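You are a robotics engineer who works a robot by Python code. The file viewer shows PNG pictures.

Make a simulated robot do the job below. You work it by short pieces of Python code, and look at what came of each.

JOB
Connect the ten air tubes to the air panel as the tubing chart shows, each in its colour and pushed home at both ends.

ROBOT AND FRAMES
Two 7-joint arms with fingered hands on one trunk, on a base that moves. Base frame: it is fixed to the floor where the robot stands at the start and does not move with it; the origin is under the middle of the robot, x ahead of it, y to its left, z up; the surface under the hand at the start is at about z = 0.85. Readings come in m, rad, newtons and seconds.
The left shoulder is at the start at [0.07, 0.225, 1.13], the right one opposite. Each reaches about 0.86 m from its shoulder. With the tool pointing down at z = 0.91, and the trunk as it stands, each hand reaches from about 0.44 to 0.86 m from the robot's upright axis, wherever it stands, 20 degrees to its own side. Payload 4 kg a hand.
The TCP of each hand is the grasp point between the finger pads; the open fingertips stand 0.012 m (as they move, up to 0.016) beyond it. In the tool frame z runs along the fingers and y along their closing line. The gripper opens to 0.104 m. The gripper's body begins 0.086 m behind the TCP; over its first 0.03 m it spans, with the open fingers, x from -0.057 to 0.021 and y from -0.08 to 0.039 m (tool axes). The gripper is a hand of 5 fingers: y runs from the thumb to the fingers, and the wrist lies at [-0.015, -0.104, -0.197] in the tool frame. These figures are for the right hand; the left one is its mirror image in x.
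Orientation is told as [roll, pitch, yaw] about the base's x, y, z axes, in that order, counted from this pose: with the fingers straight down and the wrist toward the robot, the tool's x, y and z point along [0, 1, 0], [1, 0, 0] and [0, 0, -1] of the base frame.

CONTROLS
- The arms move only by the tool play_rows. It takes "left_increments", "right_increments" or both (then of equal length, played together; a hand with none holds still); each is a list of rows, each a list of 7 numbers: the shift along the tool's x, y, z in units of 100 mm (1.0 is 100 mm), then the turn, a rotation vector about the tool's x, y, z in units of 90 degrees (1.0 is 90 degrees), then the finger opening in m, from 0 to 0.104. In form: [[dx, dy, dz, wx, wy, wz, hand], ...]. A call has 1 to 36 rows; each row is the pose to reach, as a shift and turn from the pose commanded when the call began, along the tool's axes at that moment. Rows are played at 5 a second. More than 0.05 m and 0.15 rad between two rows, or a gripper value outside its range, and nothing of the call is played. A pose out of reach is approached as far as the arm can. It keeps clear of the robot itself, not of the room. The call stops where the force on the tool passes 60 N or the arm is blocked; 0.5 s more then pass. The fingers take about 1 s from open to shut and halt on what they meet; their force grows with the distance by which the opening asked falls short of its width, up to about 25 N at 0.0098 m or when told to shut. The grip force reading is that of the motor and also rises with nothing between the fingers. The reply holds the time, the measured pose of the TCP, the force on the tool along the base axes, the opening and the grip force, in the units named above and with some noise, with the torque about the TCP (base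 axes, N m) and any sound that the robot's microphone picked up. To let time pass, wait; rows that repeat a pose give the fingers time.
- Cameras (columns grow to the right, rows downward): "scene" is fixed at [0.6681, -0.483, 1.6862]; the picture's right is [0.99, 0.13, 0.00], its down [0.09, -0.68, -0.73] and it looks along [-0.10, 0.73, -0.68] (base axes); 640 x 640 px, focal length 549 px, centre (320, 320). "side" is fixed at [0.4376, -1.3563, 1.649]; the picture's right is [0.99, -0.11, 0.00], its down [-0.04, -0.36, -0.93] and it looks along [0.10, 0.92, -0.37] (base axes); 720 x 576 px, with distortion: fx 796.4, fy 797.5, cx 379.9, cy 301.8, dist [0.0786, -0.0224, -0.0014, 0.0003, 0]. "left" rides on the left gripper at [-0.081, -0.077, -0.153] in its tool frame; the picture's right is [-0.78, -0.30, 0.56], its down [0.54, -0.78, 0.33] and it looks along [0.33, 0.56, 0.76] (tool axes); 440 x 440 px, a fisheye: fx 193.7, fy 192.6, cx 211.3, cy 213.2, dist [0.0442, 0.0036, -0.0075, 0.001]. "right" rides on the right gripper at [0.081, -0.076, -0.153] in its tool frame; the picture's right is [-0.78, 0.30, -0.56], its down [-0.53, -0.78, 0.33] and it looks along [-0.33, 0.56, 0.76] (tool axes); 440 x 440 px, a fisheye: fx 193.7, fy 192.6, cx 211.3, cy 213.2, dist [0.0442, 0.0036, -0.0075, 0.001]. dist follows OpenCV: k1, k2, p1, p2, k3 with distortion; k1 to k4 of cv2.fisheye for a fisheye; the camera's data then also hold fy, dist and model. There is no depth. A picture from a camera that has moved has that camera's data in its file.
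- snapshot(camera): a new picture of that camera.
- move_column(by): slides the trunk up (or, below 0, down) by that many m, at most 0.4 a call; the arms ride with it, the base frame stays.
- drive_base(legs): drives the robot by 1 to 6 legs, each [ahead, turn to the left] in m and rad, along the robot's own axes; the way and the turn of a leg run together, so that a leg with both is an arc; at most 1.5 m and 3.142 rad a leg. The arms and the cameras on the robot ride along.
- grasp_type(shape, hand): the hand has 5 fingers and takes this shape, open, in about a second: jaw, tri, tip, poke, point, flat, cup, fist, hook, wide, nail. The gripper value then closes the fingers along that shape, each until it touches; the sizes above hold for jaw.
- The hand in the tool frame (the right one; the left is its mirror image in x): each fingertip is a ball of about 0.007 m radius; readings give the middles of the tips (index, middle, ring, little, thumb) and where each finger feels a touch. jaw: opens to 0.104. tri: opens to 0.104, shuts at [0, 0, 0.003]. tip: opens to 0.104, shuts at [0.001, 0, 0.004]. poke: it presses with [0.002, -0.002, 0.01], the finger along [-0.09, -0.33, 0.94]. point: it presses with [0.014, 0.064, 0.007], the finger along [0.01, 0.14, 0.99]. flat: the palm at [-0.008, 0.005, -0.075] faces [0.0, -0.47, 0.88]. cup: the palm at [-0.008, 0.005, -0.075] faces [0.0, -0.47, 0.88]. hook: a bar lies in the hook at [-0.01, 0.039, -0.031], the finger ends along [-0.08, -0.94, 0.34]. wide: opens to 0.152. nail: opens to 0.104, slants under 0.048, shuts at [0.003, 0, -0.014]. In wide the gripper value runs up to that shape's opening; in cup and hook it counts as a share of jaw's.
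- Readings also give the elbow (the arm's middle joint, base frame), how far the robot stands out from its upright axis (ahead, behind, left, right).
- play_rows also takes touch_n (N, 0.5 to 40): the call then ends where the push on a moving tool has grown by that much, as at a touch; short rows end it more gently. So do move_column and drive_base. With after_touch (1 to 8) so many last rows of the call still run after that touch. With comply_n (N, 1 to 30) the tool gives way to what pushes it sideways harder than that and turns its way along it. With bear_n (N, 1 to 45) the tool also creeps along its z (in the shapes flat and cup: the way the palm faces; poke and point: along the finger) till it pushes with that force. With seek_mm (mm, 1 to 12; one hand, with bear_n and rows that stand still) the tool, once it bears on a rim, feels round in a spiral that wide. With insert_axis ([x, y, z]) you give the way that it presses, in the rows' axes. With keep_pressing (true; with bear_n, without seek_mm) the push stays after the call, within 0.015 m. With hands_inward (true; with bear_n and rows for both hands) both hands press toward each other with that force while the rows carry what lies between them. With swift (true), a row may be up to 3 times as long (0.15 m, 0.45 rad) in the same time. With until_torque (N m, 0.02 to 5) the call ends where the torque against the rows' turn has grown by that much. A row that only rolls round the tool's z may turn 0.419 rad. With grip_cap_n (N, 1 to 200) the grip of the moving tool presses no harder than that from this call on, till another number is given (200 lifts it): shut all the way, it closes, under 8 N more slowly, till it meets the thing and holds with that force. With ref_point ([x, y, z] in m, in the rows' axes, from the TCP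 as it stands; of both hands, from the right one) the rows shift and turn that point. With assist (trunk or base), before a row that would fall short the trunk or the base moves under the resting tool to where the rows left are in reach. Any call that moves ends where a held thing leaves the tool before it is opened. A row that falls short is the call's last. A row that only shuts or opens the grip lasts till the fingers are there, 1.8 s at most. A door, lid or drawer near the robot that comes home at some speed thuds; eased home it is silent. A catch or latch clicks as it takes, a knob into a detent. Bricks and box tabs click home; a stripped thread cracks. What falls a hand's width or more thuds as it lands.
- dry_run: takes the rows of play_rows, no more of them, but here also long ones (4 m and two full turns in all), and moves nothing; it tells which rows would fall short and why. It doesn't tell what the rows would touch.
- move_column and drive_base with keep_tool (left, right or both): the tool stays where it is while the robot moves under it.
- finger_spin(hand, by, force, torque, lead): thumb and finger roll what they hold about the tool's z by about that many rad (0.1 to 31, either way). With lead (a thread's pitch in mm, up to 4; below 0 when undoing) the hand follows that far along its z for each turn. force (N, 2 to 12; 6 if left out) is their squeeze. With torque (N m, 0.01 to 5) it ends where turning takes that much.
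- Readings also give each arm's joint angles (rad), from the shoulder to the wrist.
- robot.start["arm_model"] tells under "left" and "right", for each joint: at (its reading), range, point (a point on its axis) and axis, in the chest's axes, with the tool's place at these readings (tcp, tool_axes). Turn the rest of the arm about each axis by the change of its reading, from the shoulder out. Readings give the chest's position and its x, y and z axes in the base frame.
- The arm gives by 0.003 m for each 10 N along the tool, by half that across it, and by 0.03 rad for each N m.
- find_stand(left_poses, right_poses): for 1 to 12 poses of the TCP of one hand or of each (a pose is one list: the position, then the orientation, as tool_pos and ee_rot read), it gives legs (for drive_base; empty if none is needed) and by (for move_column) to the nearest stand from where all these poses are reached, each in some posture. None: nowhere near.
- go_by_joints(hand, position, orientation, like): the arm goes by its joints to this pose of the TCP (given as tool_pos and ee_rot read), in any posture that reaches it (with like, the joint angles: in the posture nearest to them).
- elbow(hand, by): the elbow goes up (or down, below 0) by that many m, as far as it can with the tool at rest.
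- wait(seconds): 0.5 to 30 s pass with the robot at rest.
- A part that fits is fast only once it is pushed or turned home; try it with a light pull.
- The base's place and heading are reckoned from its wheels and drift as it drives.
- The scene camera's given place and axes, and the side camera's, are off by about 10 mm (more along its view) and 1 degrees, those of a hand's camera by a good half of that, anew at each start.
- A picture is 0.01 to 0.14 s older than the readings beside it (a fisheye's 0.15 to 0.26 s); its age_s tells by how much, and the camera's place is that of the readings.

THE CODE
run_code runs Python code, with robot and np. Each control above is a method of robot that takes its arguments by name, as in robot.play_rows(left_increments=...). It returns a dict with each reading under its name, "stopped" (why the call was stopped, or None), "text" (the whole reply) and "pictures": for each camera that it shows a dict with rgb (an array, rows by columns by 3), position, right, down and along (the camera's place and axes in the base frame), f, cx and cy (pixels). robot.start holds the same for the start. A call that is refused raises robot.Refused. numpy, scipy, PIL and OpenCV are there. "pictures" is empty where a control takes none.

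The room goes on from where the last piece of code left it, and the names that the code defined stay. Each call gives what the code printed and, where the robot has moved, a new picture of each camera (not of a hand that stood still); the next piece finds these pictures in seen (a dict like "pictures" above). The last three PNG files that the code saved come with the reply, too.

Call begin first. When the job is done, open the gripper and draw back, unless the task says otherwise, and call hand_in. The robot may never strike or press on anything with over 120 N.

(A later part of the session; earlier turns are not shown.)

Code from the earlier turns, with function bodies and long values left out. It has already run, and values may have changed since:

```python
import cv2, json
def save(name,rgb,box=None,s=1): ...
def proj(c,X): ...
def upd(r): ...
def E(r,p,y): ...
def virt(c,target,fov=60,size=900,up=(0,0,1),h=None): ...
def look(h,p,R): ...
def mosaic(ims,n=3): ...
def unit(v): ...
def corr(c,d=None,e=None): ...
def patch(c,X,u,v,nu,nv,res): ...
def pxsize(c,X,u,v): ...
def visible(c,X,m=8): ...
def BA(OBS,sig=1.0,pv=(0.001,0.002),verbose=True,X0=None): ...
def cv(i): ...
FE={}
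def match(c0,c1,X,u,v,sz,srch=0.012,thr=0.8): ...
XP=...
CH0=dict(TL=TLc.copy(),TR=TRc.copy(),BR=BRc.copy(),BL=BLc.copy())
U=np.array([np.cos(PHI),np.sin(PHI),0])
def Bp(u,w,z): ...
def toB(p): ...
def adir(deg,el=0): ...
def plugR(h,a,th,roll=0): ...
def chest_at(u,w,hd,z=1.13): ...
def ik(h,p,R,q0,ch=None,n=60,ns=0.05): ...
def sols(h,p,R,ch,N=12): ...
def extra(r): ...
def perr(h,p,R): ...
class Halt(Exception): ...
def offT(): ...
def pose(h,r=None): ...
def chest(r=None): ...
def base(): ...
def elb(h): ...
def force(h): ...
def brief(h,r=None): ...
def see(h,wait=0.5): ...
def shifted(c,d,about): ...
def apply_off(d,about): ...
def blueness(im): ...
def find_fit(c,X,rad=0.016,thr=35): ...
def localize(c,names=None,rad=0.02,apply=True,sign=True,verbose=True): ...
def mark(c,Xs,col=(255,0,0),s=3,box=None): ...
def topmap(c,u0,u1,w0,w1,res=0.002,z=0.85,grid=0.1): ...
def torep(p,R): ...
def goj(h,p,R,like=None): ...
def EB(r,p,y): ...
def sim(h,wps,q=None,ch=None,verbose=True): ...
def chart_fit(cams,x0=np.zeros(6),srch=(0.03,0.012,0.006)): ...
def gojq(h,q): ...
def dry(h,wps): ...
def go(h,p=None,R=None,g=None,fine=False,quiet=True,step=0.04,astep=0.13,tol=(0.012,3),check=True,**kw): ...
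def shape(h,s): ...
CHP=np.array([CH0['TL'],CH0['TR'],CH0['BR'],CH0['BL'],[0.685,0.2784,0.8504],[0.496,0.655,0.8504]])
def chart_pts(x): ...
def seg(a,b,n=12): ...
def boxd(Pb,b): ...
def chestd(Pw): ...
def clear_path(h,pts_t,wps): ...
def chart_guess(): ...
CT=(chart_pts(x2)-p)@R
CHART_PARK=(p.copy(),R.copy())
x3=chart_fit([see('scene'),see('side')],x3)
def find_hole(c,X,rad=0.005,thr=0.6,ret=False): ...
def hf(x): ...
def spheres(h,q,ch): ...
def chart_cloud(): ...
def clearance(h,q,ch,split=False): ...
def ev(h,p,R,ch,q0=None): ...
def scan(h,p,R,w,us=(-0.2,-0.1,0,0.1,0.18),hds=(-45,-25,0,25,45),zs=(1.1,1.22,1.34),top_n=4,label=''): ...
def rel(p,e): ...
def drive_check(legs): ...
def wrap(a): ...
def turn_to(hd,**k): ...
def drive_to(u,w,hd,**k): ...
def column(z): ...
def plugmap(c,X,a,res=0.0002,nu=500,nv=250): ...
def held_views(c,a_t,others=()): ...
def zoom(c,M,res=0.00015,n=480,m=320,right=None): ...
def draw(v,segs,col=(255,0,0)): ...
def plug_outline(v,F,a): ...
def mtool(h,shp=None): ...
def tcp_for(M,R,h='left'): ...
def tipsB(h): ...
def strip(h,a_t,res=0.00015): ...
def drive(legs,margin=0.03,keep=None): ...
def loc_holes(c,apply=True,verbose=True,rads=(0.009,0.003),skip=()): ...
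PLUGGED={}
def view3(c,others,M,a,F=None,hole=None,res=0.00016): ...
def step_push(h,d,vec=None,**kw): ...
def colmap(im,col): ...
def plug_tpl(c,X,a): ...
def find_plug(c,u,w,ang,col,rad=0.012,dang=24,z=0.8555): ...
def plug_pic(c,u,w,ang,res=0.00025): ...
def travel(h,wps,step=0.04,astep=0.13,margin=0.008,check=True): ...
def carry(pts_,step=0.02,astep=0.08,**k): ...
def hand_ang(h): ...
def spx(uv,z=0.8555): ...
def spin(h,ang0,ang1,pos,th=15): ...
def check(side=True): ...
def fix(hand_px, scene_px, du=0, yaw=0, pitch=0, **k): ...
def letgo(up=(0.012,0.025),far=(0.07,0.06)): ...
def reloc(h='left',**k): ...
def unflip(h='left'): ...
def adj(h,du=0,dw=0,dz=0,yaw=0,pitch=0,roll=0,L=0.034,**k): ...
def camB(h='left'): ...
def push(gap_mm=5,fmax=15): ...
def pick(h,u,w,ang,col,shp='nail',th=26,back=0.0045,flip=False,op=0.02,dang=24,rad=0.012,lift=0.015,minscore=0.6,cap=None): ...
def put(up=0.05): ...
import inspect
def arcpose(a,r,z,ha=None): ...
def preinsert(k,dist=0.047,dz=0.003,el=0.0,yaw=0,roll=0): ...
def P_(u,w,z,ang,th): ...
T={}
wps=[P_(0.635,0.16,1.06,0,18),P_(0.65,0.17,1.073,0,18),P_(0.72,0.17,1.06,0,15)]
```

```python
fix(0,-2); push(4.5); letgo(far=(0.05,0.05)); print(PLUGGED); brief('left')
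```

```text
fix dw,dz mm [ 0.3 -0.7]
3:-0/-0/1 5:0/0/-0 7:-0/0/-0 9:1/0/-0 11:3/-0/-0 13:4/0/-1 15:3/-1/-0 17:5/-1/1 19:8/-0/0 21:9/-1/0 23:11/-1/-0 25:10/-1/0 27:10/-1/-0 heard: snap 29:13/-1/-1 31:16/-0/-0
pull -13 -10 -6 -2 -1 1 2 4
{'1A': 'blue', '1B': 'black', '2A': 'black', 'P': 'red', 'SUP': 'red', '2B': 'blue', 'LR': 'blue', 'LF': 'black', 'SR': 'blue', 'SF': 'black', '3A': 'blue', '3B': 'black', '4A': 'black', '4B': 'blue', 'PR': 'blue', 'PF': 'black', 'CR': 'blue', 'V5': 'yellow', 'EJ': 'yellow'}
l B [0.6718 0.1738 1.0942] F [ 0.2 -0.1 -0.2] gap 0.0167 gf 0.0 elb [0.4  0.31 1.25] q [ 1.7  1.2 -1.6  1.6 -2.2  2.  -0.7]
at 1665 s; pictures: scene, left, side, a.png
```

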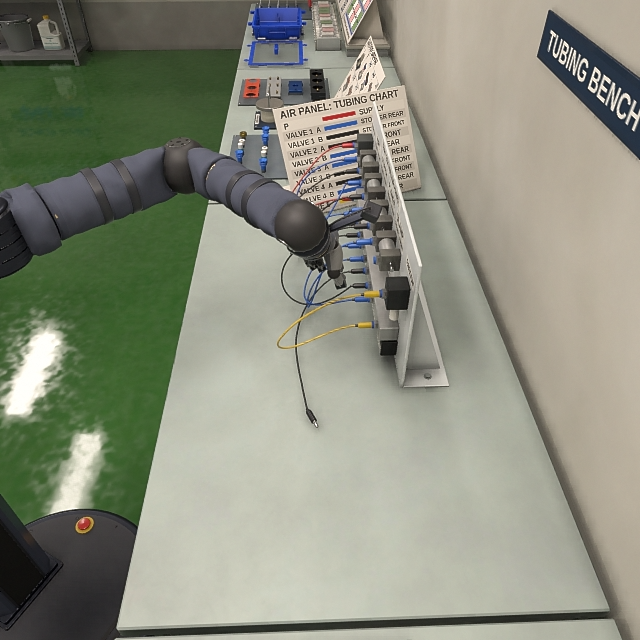

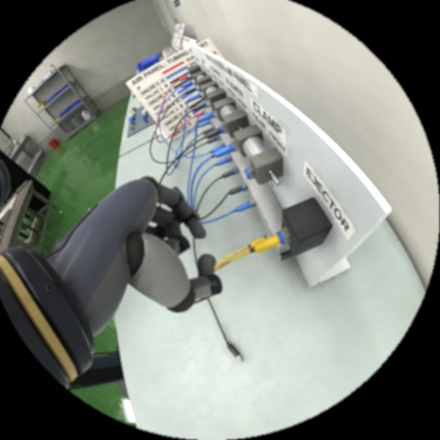

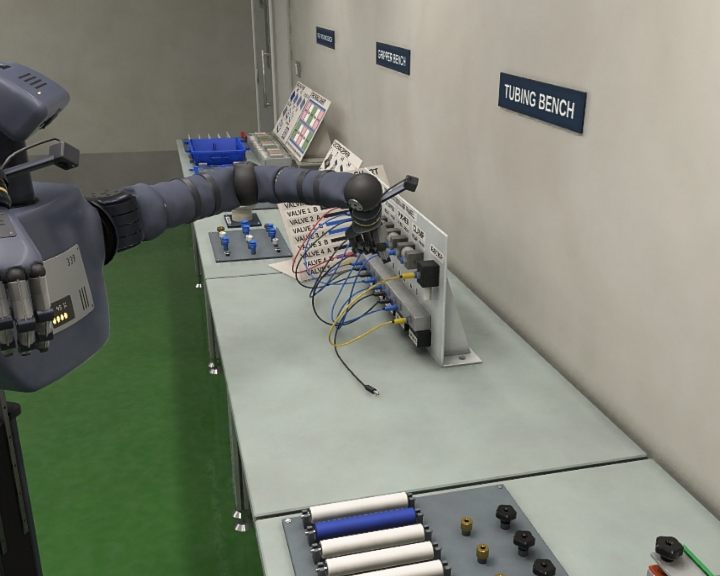

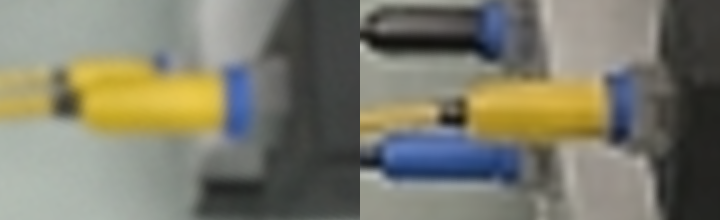

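```python
go('left',g=0.02)
c=see('scene'); o=find_plug(c,*T['t3B'][:3],'black',0.012,18); print(o)
travel('left',[(Bp(0.65,0.10,1.10),plugR('left',adir(-10),28)),(Bp(0.62,0.02,1.03),plugR('left',adir(-40),24)),(Bp(0.61,0.04,0.94),plugR('left',adir(o[2]),18))])
pick('left',o[0],o[1],o[2],'black',th=18,lk=0.025); brief('left')
carry([(0.56,0.06,0.895,-55),(0.49,0.11,0.915,-25),(0.475,0.21,0.95,0),(0.49,0.28,1.0,5)]); brief('left')
```

```text
(0.6128832221869598, 0.05302329090161116, -67.0, 0.8703531622886658)
plug at [0.6079 0.0566] -67.0 score 0.92
tips z [0.8581 0.8584] ['left_touch: [-, -, -, -, [0.0023, -0.0211, -0.0087]]']
gap 0.0072 0.0069 gf 3.1
l B [0.608  0.0605 0.8585] F [ 0.1 -0.1 -0.5] gap 0.0069 gf 3.1 elb [0.37 0.33 1.2 ] q [ 1.3  1.3 -1.9  1.9 -2.7  1.  -0.9] left_touch: [[-0.0019, 0.0043, -0.0128], -, -, -, [-0.0028, -0.007, -0.0132]]
l B [0.4929 0.2796 0.985 ] F [ 0.   0.2 -0.3] gap 0.0072 gf 3.5 elb [0.26 0.42 1.24] q [ 1.3  1.7 -1.6  2.3 -2.2  1.8 -0.3] left_touch: [[-0.0019, 0.0046, -0.0124], -, -, -, [-0.0027, -0.0067, -0.0132]]
at 1685 s; pictures: scene, left, side, pk.png
```

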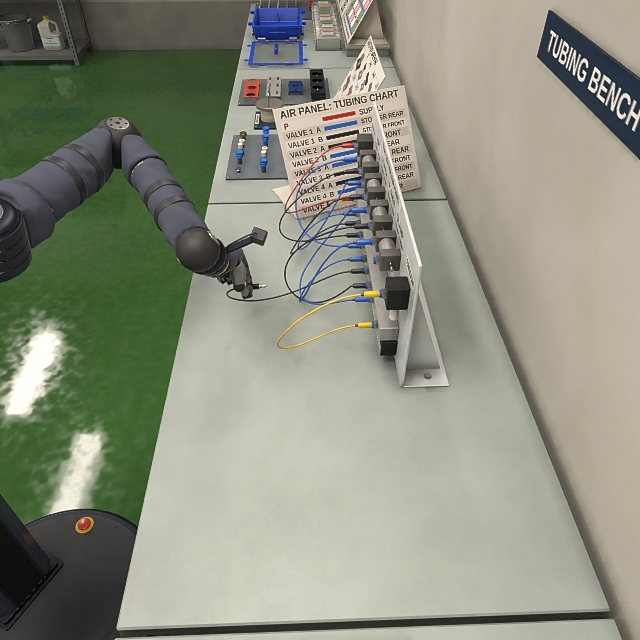

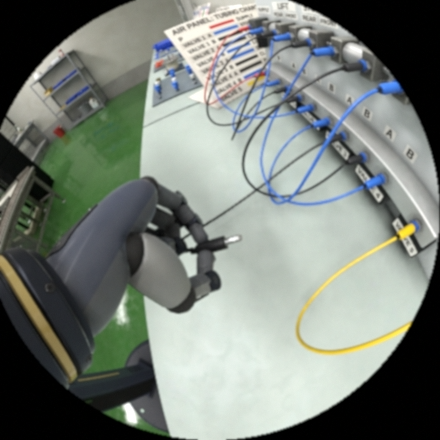

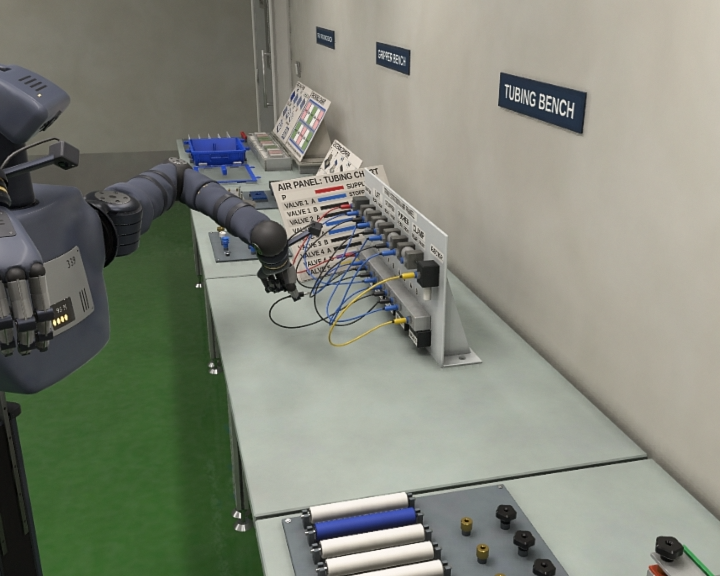

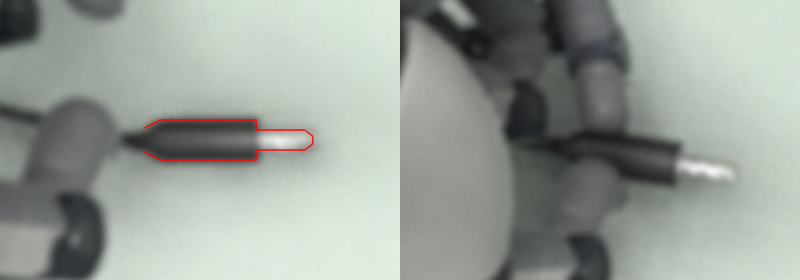

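```python
carry([(0.56,0.275,1.05,3),(0.62,0.272,1.07,2)]); brief('left')
preinsert('CF',dist=0.05,dz=0.003,el=0,yaw=5)
```

```text
l B [0.6191 0.2722 1.0571] F [ 0.4 -0.4 -0.7] gap 0.0072 gf 3.1 elb [0.32 0.38 1.24] q [ 1.4  1.5 -1.4  1.8 -2.2  1.9 -0.7] left_touch: [[-0.0022, 0.0039, -0.0138], -, -, -, [-0.0028, -0.0069, -0.0141]]
loc_holes: only 0
l B [0.6926 0.2726 1.0475] F [ 0.1 -0.1 -0. ] gap 0.0063 gf 4.2 elb [0.37 0.34 1.23] q [ 1.4  1.3 -1.4  1.5 -2.3  1.8 -0.8] left_touch: [[-0.0014, 0.004, -0.0117], -, -, -, [-0.0029, -0.0077, -0.0124]]
down(w,z) per view [[-0.91, -0.42], [-0.6, -0.8], [-0.33, -0.94]]
cam [0.73  0.199 1.218]
at 1693 s; pictures: scene, left, side, a.png
```

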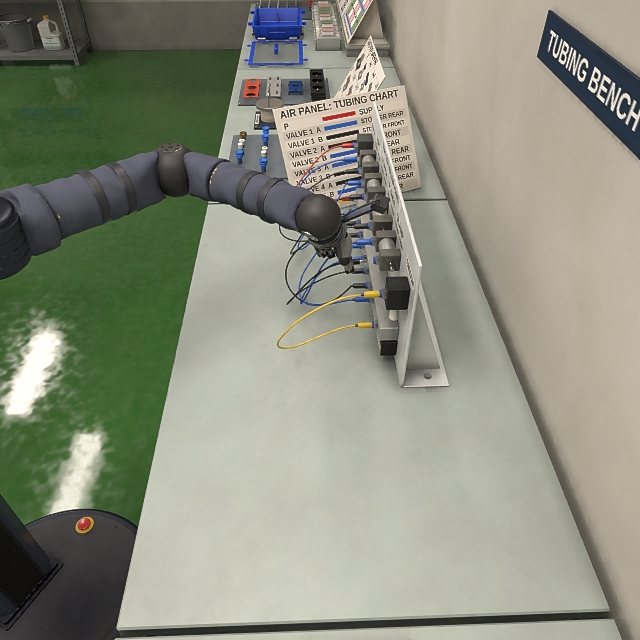

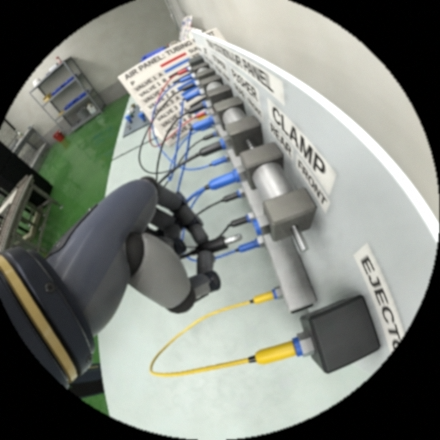

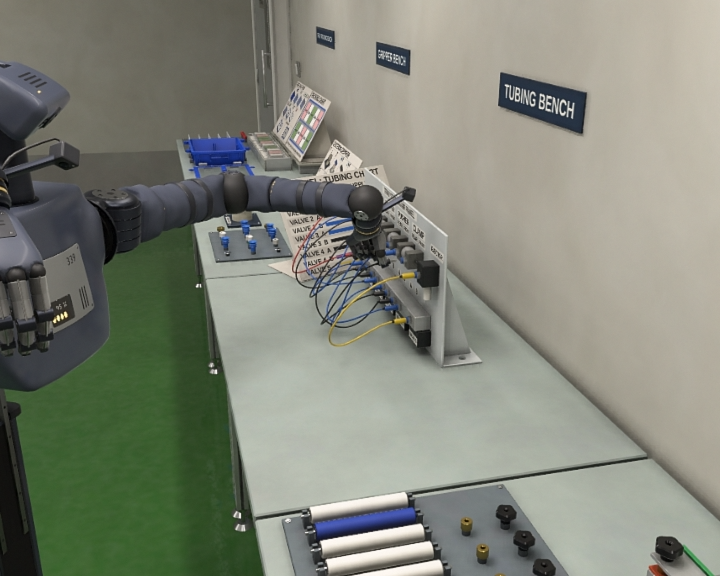

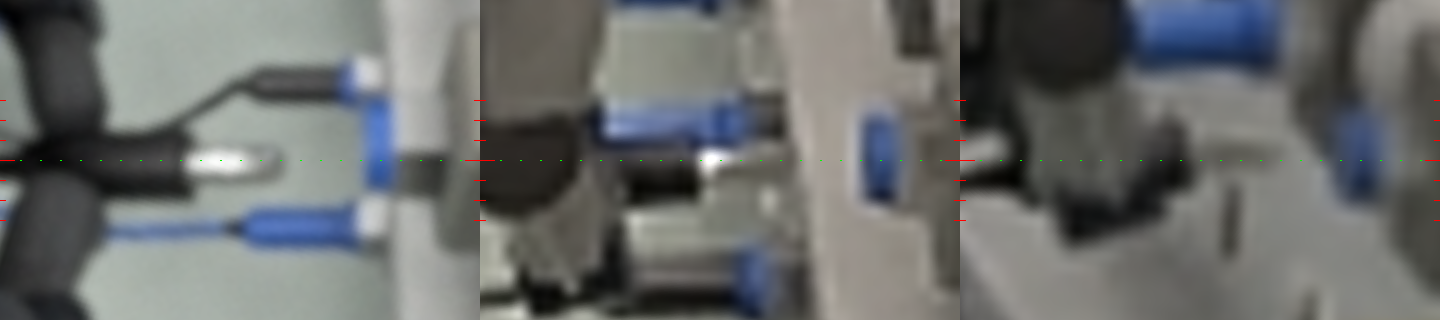

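```python
fix(20,8,du=8); check()
```

```text
fix dw,dz mm [ 4.2 -1.6]
l B [0.7028 0.2762 1.0462] F [-0.3  0.3  0.1] gap 0.0063 gf 4.3 elb [0.38 0.33 1.23] q [ 1.4  1.3 -1.4  1.4 -2.3  1.8 -0.8] left_touch: [[-0.0021, 0.004, -0.0109], -, -, -, [-0.0028, -0.008, -0.0121]]
down(w,z) per view [[-0.92, -0.4], [-0.6, -0.8], [-0.33, -0.94]]
at 1695 s; pictures: scene, left, side, a.png
```

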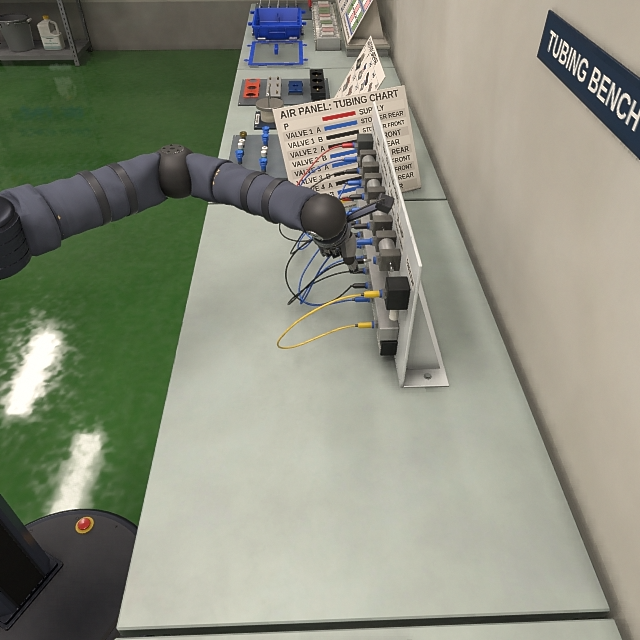

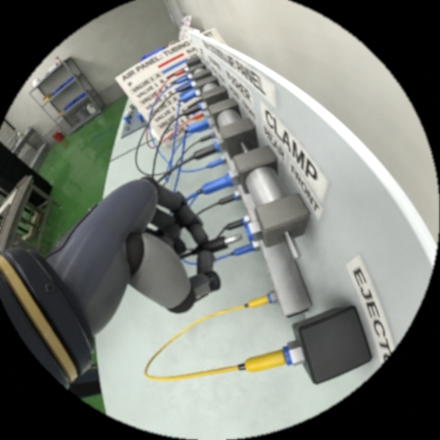

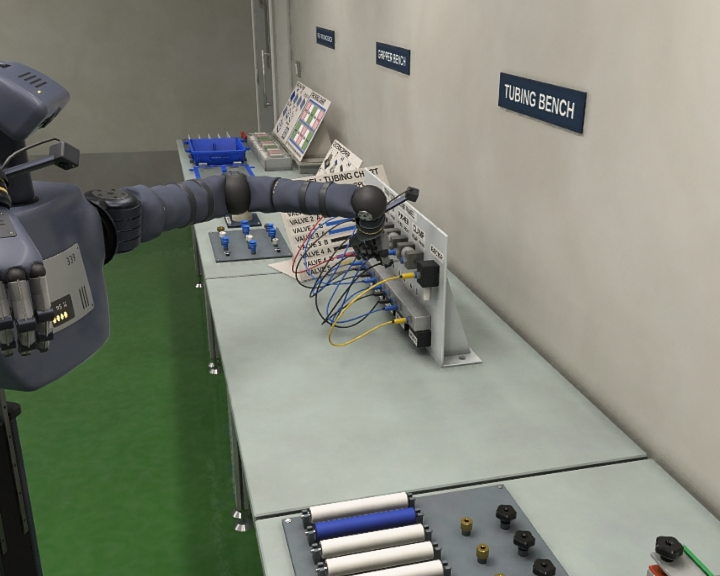

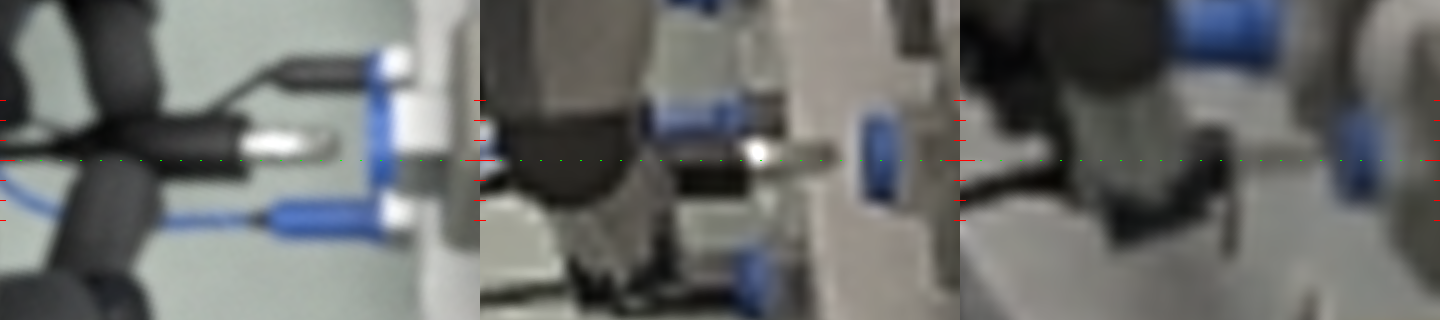

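```python
fix(4,1); push(4.5); letgo(far=(0.06,0.06)); print(len(PLUGGED),PLUGGED); brief('left')
```

```text
fix dw,dz mm [ 0.9 -0.5]
3:-0/-0/0 5:-0/0/-0 7:0/-0/0 9:1/-0/-0 11:3/-0/-1 13:4/-1/-1 15:3/-3/0 17:5/-3/1 19:6/-3/0 21:7/-3/0 23:11/-2/1 25:13/-2/1 27:14/-4/1 29:11/-3/1 heard: snap 31:16/-4/1
pull -13 -7 -4 1 2 4
20 {'1A': 'blue', '1B': 'black', '2A': 'black', 'P': 'red', 'SUP': 'red', '2B': 'blue', 'LR': 'blue', 'LF': 'black', 'SR': 'blue', 'SF': 'black', '3A': 'blue', '3B': 'black', '4A': 'black', '4B': 'blue', 'PR': 'blue', 'PF': 'black', 'CR': 'blue', 'V5': 'yellow', 'EJ': 'yellow', 'CF': 'black'}
l B [0.6622 0.275  1.1045] F [-0.3 -0.2 -0.4] gap 0.0162 gf 0.1 elb [0.36 0.35 1.24] q [ 1.5  1.4 -1.3  1.6 -2.3  2.  -0.9]
at 1717 s; pictures: scene, left, side, a.png
```

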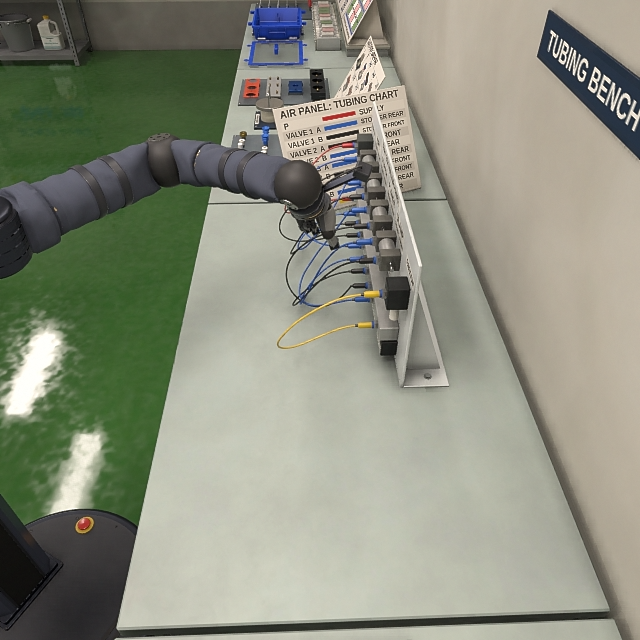

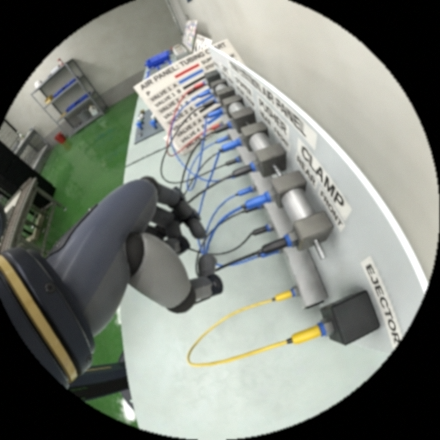

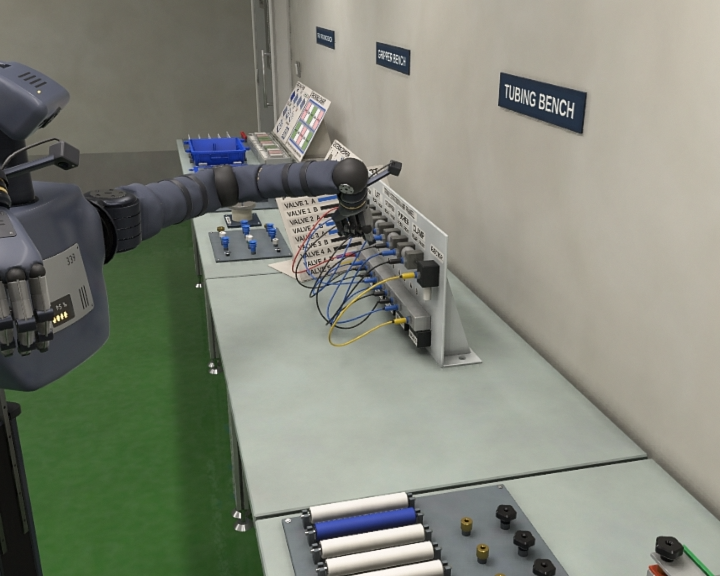

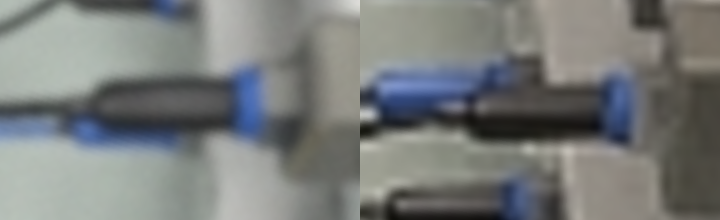

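```python
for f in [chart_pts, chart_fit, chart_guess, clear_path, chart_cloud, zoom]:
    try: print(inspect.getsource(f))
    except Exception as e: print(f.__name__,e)
print('x3',x3); print('CH0',CH0); print('CHP',CHP); print('PARK',CHART_PARK)
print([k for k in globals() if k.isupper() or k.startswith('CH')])
p0=robot.start['pictures']; save('b.png',p0['scene']['rgb'],box=(130,130,450,420),s=3)
travel('left',[(Bp(0.62,0.27,1.115),plugR('left',adir(0),30)),(Bp(0.52,0.30,1.08),plugR('left',adir(-15),45))])
c=see('left'); save('a.png',c['rgb'],s=2.2)
```

```text
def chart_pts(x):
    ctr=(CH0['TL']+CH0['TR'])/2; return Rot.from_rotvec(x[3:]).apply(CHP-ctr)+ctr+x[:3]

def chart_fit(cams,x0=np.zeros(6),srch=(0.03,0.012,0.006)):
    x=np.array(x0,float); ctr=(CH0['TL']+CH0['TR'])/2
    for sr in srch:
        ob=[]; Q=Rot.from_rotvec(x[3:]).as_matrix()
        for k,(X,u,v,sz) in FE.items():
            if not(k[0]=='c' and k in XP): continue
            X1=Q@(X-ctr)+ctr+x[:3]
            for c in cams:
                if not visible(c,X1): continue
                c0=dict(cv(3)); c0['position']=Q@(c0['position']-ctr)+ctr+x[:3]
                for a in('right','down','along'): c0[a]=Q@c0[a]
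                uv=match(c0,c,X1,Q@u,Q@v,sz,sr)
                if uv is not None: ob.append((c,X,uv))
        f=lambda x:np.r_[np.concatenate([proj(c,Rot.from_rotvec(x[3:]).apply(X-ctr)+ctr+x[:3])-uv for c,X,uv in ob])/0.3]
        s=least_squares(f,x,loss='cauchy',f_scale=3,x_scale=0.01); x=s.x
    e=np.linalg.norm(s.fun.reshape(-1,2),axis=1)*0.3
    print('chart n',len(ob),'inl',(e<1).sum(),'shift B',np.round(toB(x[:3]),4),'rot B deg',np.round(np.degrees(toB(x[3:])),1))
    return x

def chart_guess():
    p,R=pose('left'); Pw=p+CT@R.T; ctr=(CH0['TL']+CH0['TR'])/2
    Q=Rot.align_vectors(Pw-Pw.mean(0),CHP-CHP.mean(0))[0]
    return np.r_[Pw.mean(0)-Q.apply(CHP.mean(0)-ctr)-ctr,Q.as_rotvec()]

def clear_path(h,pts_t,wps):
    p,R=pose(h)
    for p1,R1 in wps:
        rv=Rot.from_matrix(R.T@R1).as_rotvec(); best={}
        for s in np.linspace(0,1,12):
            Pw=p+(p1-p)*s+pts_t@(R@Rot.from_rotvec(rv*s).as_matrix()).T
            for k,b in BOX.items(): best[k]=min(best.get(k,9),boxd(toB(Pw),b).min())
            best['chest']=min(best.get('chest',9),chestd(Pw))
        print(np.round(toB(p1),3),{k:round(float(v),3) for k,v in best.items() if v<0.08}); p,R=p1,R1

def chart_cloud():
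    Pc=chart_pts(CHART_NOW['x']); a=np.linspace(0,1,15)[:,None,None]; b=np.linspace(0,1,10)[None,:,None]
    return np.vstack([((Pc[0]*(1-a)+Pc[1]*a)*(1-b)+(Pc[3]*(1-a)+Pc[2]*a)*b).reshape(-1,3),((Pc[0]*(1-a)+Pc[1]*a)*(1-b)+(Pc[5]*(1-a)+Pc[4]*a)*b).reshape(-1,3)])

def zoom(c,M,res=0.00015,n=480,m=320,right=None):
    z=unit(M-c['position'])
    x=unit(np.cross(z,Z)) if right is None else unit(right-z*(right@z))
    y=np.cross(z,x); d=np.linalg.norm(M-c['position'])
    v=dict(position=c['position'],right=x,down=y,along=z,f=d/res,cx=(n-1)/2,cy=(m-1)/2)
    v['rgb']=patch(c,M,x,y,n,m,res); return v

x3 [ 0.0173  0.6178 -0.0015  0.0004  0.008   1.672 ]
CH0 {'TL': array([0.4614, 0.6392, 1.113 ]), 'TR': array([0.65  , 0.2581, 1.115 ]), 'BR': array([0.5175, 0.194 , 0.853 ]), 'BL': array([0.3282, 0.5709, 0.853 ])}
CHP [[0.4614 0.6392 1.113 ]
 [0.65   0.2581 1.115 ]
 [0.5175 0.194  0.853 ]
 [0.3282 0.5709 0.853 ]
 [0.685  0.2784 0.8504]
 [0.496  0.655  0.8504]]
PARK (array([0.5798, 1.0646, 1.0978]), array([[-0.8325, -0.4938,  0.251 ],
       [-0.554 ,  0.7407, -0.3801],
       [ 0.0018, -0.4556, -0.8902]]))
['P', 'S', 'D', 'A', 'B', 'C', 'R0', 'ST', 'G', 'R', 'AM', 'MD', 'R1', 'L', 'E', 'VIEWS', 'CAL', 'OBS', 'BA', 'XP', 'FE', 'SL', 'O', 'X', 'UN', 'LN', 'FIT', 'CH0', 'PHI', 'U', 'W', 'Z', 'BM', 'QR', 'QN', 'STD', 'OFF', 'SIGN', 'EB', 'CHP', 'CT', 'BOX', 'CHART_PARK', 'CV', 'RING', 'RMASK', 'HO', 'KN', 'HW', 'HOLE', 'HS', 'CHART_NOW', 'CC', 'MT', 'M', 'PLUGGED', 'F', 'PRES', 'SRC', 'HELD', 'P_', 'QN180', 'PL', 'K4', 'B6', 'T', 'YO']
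at 1720 s; pictures: scene, left, side, b.png, a.png
```

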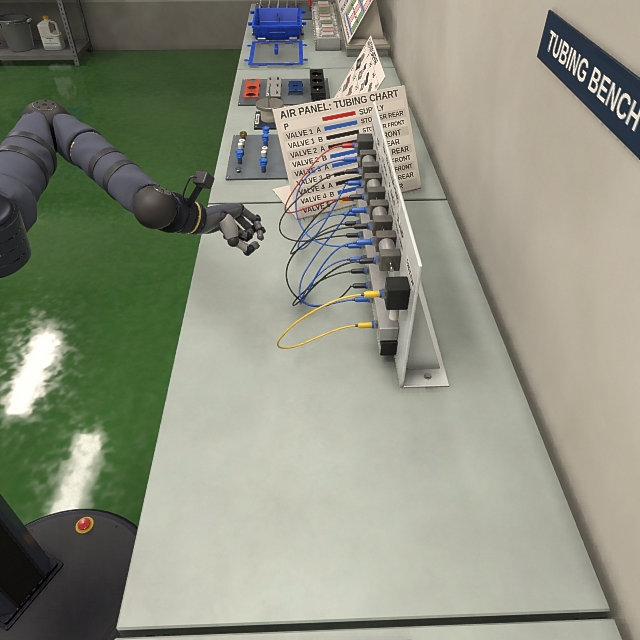

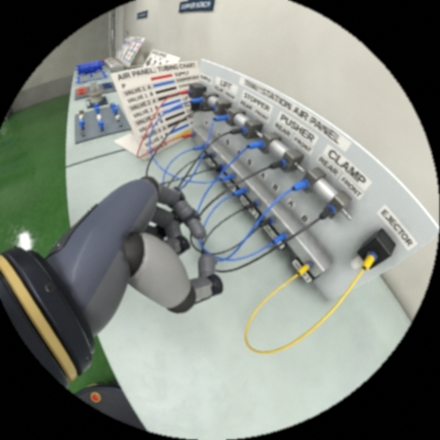

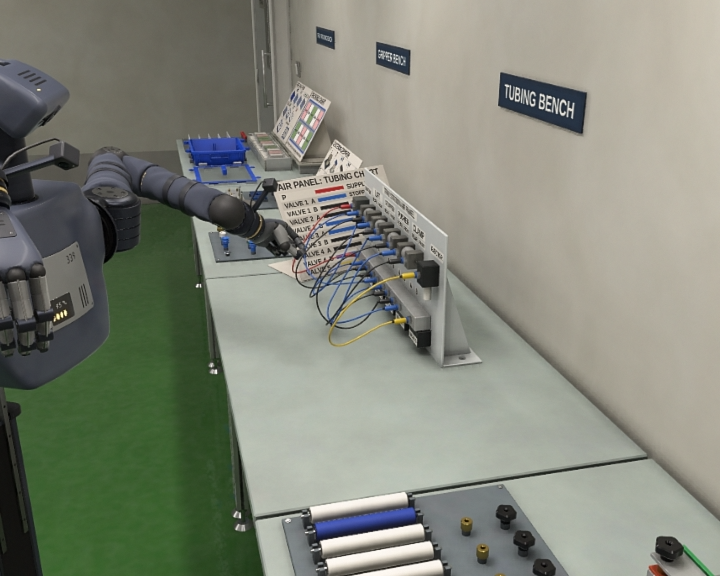

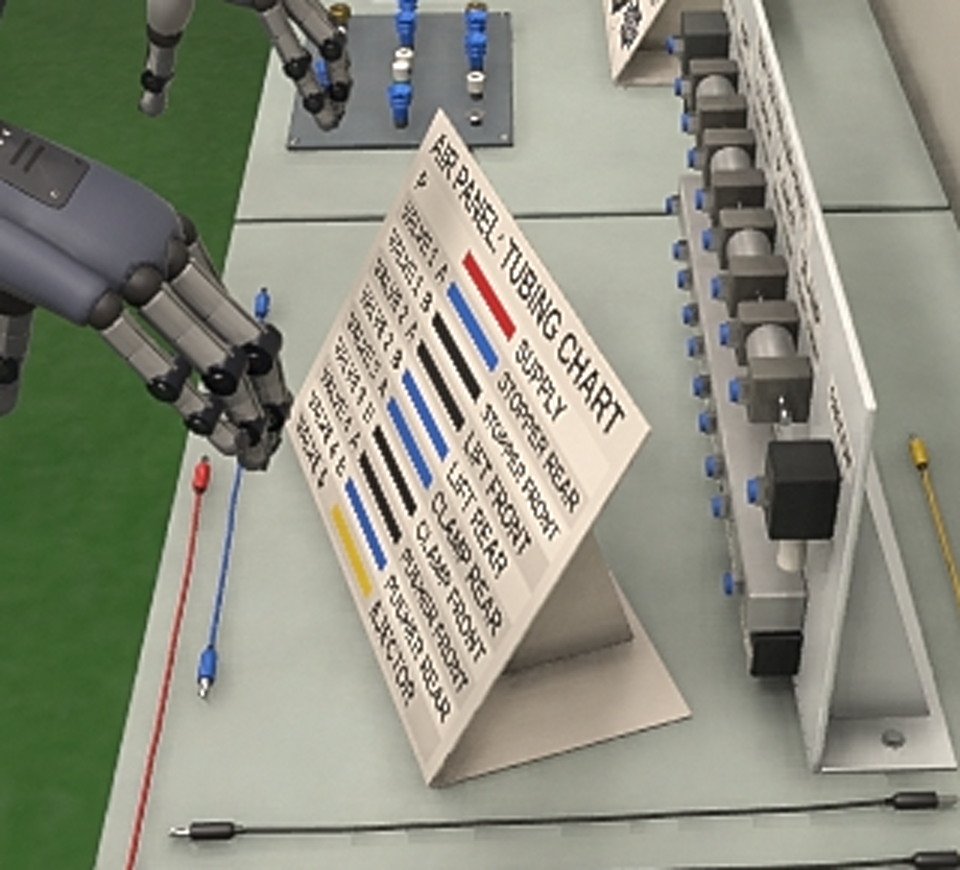

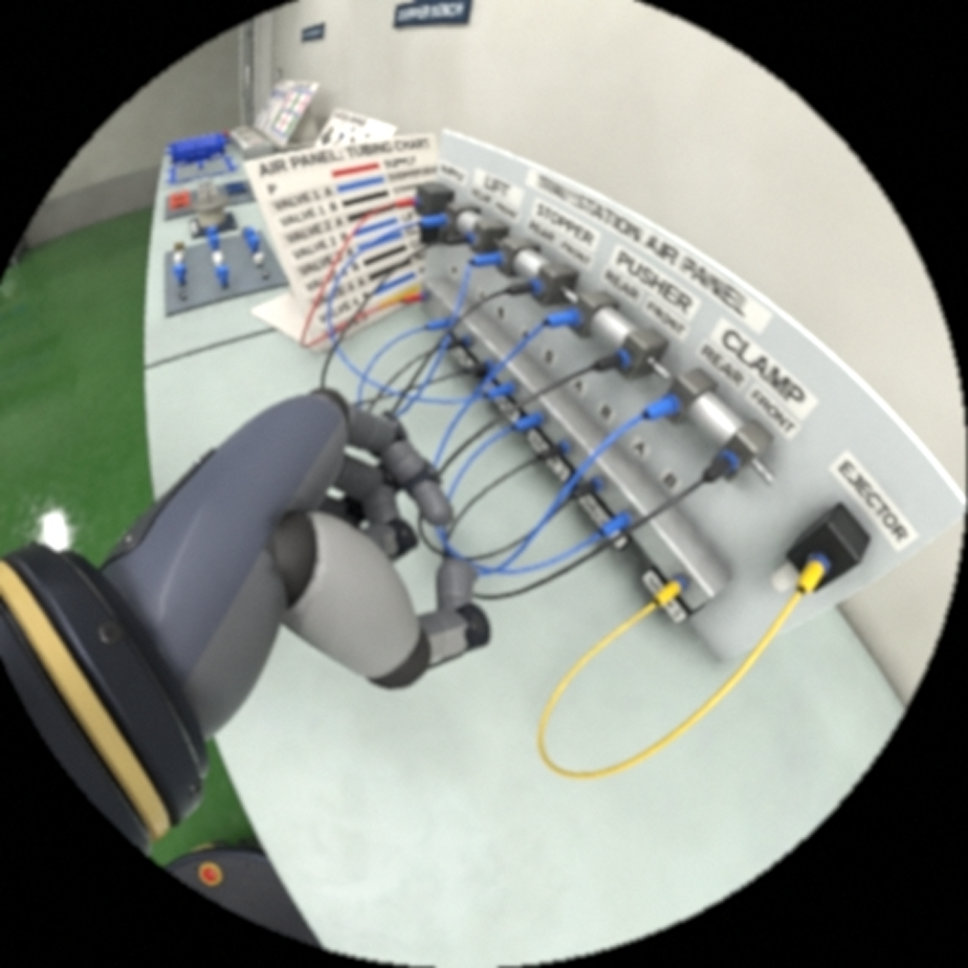

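```python
cs=see('scene')
def onz(c,px,z):
    d=c['along']+c['right']*(px[0]-c['cx'])/c['f']+c['down']*(px[1]-c['cy'])/c['f']; return c['position']+d*(z-c['position'][2])/d[2]
Bc=toB(CHP); ex=unit(Bc[3]-Bc[2]); ey=np.array([ex[1],-ex[0],0])
for n,px in dict(g_rear=(632,640),g_front=(510,672),foot_rr=(688,715),BR=(437,785)).items():
    u,w=spx((130+px[0]/3,130+px[1]/3)); d=np.array([u,w,0.853])-Bc[2]; print(n,np.round([u,w],3),'along',round(d@ex,3),'depth',round(d@ey,3))
print(np.round(Bc,3))
im=cs['rgb'].copy(); sd=see('side'); im2=sd['rgb'].copy()
def draw(im,c,Pw,s,box,col=(255,0,255)):
    x0,y0,x1,y1=box; o=cv2.resize(im[y0:y1,x0:x1],None,fx=s,fy=s,interpolation=cv2.INTER_CUBIC); uv=(proj(c,Pw)-[x0,y0]+0.5)*s-0.5
    for a,b in[(0,1),(1,2),(2,3),(3,0),(2,4),(4,5),(5,3)]: cv2.line(o,tuple(np.int32(uv[a])),tuple(np.int32(uv[b])),col,1)
    return o
Pt=CHP-U*0.028
save('a.png',draw(im,cs,Pt,3.5,(190,110,450,410))); save('b.png',draw(im2,sd,Pt,4,(230,170,480,380)))
```

```text
g_rear [0.683 0.245] along 0.077 depth 0.176
g_front [0.594 0.216] along 0.078 depth 0.083
foot_rr [0.717 0.17 ] along -0.004 depth 0.185
BR [0.545 0.114] along -0.003 depth 0.004
[[0.55  0.565 1.113]
 [0.681 0.16  1.115]
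 [0.54  0.116 0.853]
 [0.408 0.517 0.853]
 [0.718 0.175 0.85 ]
 [0.587 0.575 0.85 ]]
at 1720 s; pictures: a.png, b.png
```

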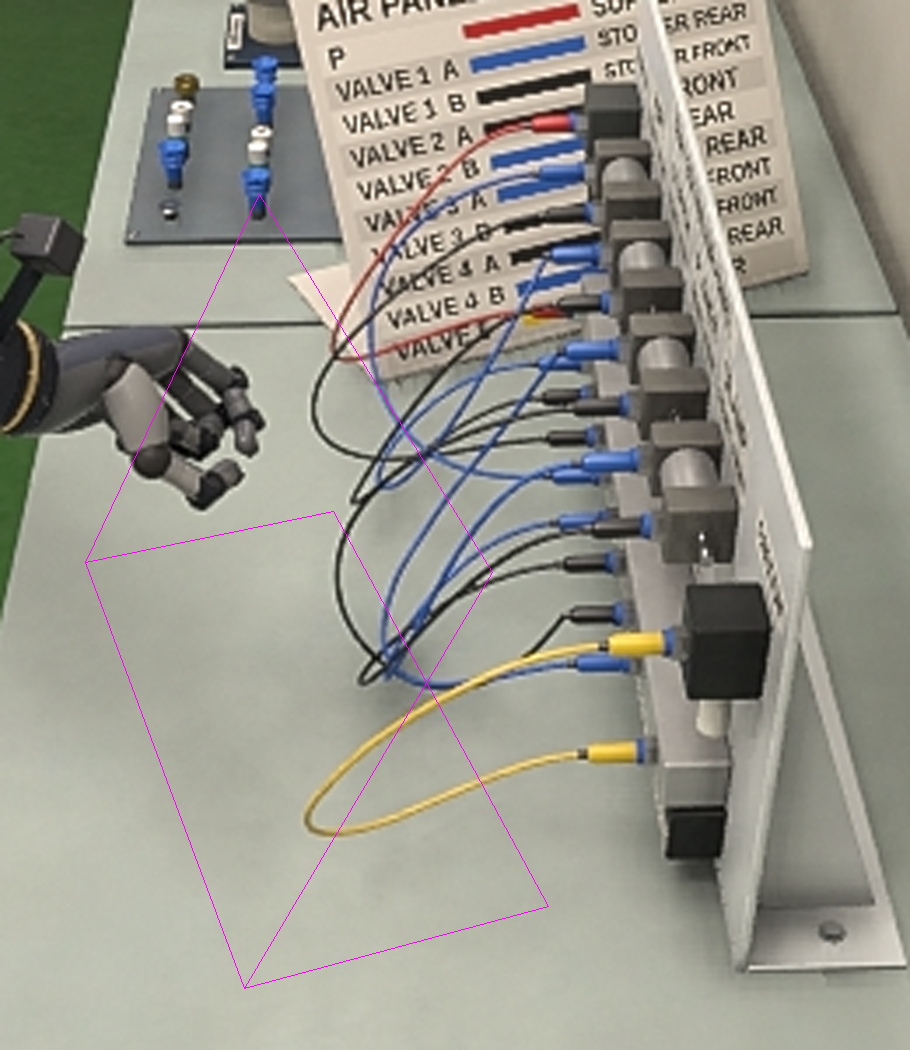

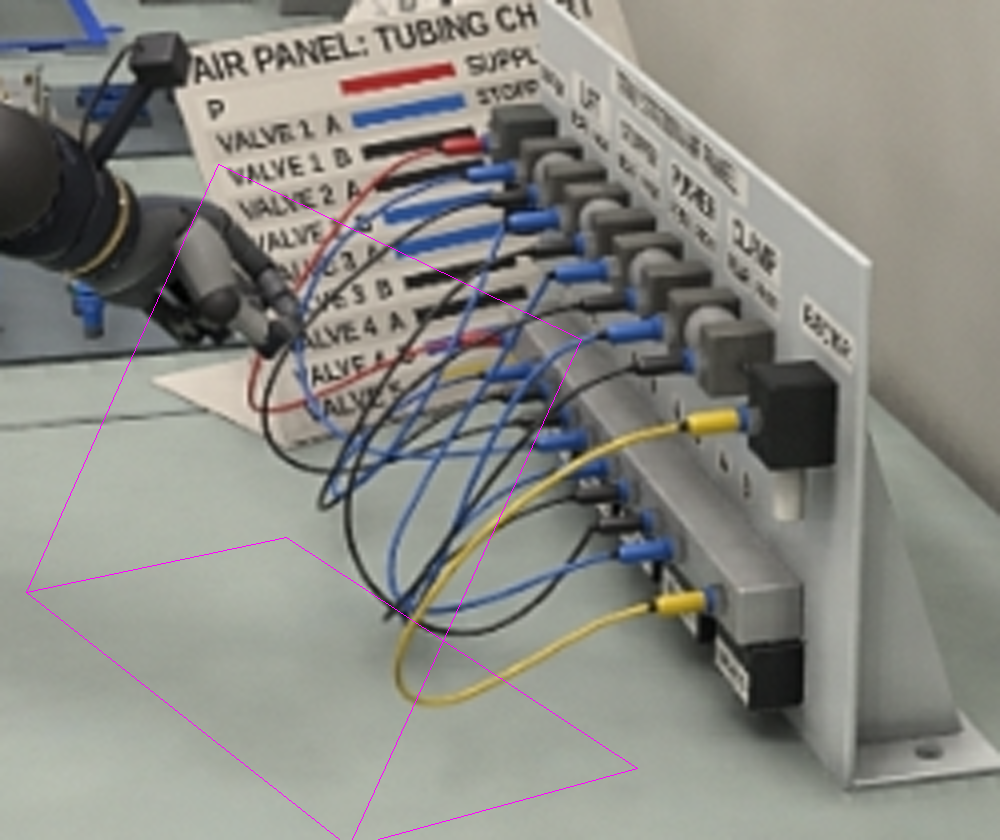

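```python
print(list(FE.keys())); print([k for k in FE if k in XP]); print(np.round(CT,3))
xs=chart_fit([see('scene'),see('side')],x3); print(np.round(toB(chart_pts(xs)),3))
print('park',toB(CHART_PARK[0]), np.round(CHART_PARK[1]-EB(0,27,115),2))
```

```text
['c0.12_0.11', 'c0.12_0.30', 'c0.12_0.49', 'c0.12_0.69', 'c0.12_0.88', 'c0.27_0.11', 'c0.27_0.30', 'c0.27_0.49', 'c0.27_0.69', 'c0.27_0.88', 'c0.42_0.11', 'c0.42_0.30', 'c0.42_0.49', 'c0.42_0.69', 'c0.42_0.88', 'c0.58_0.11', 'c0.58_0.30', 'c0.58_0.49', 'c0.58_0.69', 'c0.58_0.88', 'c0.73_0.11', 'c0.73_0.30', 'c0.73_0.49', 'c0.73_0.69', 'c0.73_0.88', 'c0.88_0.11', 'c0.88_0.30', 'c0.88_0.49', 'c0.88_0.69', 'c0.88_0.88', 's0.02', 's0.20', 's0.40', 's0.60', 's0.80', 's0.98', 'k1n', 'k1f', 'k2n', 'k2f', 'b3n', 'b3f', 'k4n', 'k4f', 'b5n', 'b5f', 'b6n', 'b6f', 'k7n', 'k7f', 'rn', 'rf', 'bn', 'bf', 'yn', 'yf']
['c0.12_0.11', 'c0.12_0.30', 'c0.12_0.49', 'c0.12_0.69', 'c0.12_0.88', 'c0.27_0.11', 'c0.27_0.30', 'c0.27_0.49', 'c0.27_0.69', 'c0.27_0.88', 'c0.42_0.11', 'c0.42_0.30', 'c0.42_0.49', 'c0.42_0.69', 'c0.42_0.88', 'c0.58_0.11', 'c0.58_0.30', 'c0.58_0.49', 'c0.58_0.69', 'c0.58_0.88', 'c0.73_0.11', 'c0.73_0.30', 'c0.73_0.49', 'c0.73_0.69', 'c0.73_0.88', 'c0.88_0.11', 'c0.88_0.30', 'c0.88_0.49', 'c0.88_0.69', 'c0.88_0.88', 's0.02', 's0.20', 's0.40', 's0.60', 's0.80', 's0.98', 'k1n', 'k1f', 'k2n', 'k2f', 'b3n', 'b3f', 'k4n', 'k4f', 'b5n', 'b5f', 'b6n', 'b6f', 'k7n', 'k7f', 'rn', 'rf', 'bn']
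[[ 0.215  0.008 -0.014]
 [-0.209 -0.02  -0.012]
 [-0.209  0.037  0.283]
 [ 0.212  0.061  0.281]
 [-0.218  0.181  0.164]
 [ 0.203  0.206  0.162]]
chart n 25 inl 24 shift B [ 0.1077  0.6093 -0.0018] rot B deg [ 0.2  0.4 95.8]
[[0.528 0.886 1.113]
 [0.918 1.057 1.112]
 [0.974 0.921 0.85 ]
 [0.589 0.75  0.852]
 [0.897 1.093 0.847]
 [0.512 0.921 0.85 ]]
park [0.7294 0.9682 1.0978] [[ 0. -0.  0.]
 [-0. -0. -0.]
 [ 0. -0.  0.]]
at 1720 s; pictures: none, as the robot has not moved
```

```python
travel('left',[(Bp(0.50,0.26,1.12),plugR('left',adir(-15),35))])
column(1.36); brief('left'); brief('right'); print(chest()[0][2])
b=base(); tgt=(0.145,0.53,3.6); d=np.hypot(tgt[0]-b[0],tgt[1]-b[1]); an=np.degrees(np.arctan2(tgt[1]-b[1],tgt[0]-b[0]))
legs=[(0,np.radians(an-b[2])),(d,0),(0,np.radians(tgt[2]-an))]; print(an,d,drive_check(legs), drive_check(legs[:1]), drive_check(legs[:2]))
Rg=CHART_PARK[1]; pg=CHART_PARK[0]
ch=chest_at(*tgt,1.33)
for p,R in [(pg-Rg[:,2]*0.07,Rg),(pg,Rg),(Bp(0.744,0.935,1.21),EB(0,27,115)),(Bp(0.62,0.94,1.21),EB(0,27,103)),(Bp(0.51,0.96,1.21),EB(0,27,90)),(Bp(0.44,0.98,1.21),EB(0,27,90))]:
    q,e,mg,cl=ev('left',p,R,ch); print(np.round(toB(p),2),'e %.3f mg %.2f'%(e,mg),cl,np.round(q,1))
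```

```text
l B [0.4991 0.2595 1.244 ] F [-0.2  0.7  0.4] gap 0.0162 gf 0.0 elb [0.17 0.44 1.38] q [ 1.4  2.  -1.3  2.5 -2.3  1.7 -0.7]
r B [ 0.0757 -0.5282  1.4124] F [-1.3  0.1 -0.7] gap 0.0295 gf 0.1 elb [-0.28 -0.47  1.55] q [ 0.4  2.2  0.3  2.2 -1.3  1.6 -1.8]
1.3593
72.19602823351254 0.6079686928944162 (np.float64(0.075), 'base', 'leg') (np.float64(0.171), 'base', 'leg') (np.float64(0.075), 'base', 'leg')
[0.72 1.   1.16] e 0.000 mg 0.32 (0.069, 'chart', 0.12, 'chart', 7) [ 1.8  0.9 -1.8  1.2 -1.6  1.7 -1. ]
[0.73 0.97 1.1 ] e 0.000 mg 0.41 (0.018, 'chart', 0.051, 'chart', 7) [ 1.7  0.9 -1.8  1.2 -1.6  1.6 -0.9]
[0.74 0.94 1.21] e 0.000 mg 0.27 (0.097, 'chart', 0.161, 'chart', 7) [ 1.9  0.8 -1.9  1.1 -1.5  1.7 -0.9]
[0.62 0.94 1.21] e 0.000 mg 0.20 (0.11, 'chart', 0.164, 'chart', 7) [ 2.   1.1 -1.8  1.7 -1.5  1.8 -0.9]
[0.51 0.96 1.21] e 0.000 mg 0.07 (0.131, 'chart', 0.187, 'chart', 7) [ 1.8  1.5 -1.5  2.  -1.6  1.9 -1.1]
[0.44 0.98 1.21] e 0.000 mg 0.15 (0.163, 'chart', 0.217, 'chart', 7) [ 1.1  1.8 -0.8  2.2 -1.5  1.9 -1.2]
at 1724 s; pictures: scene, right, left, side
```

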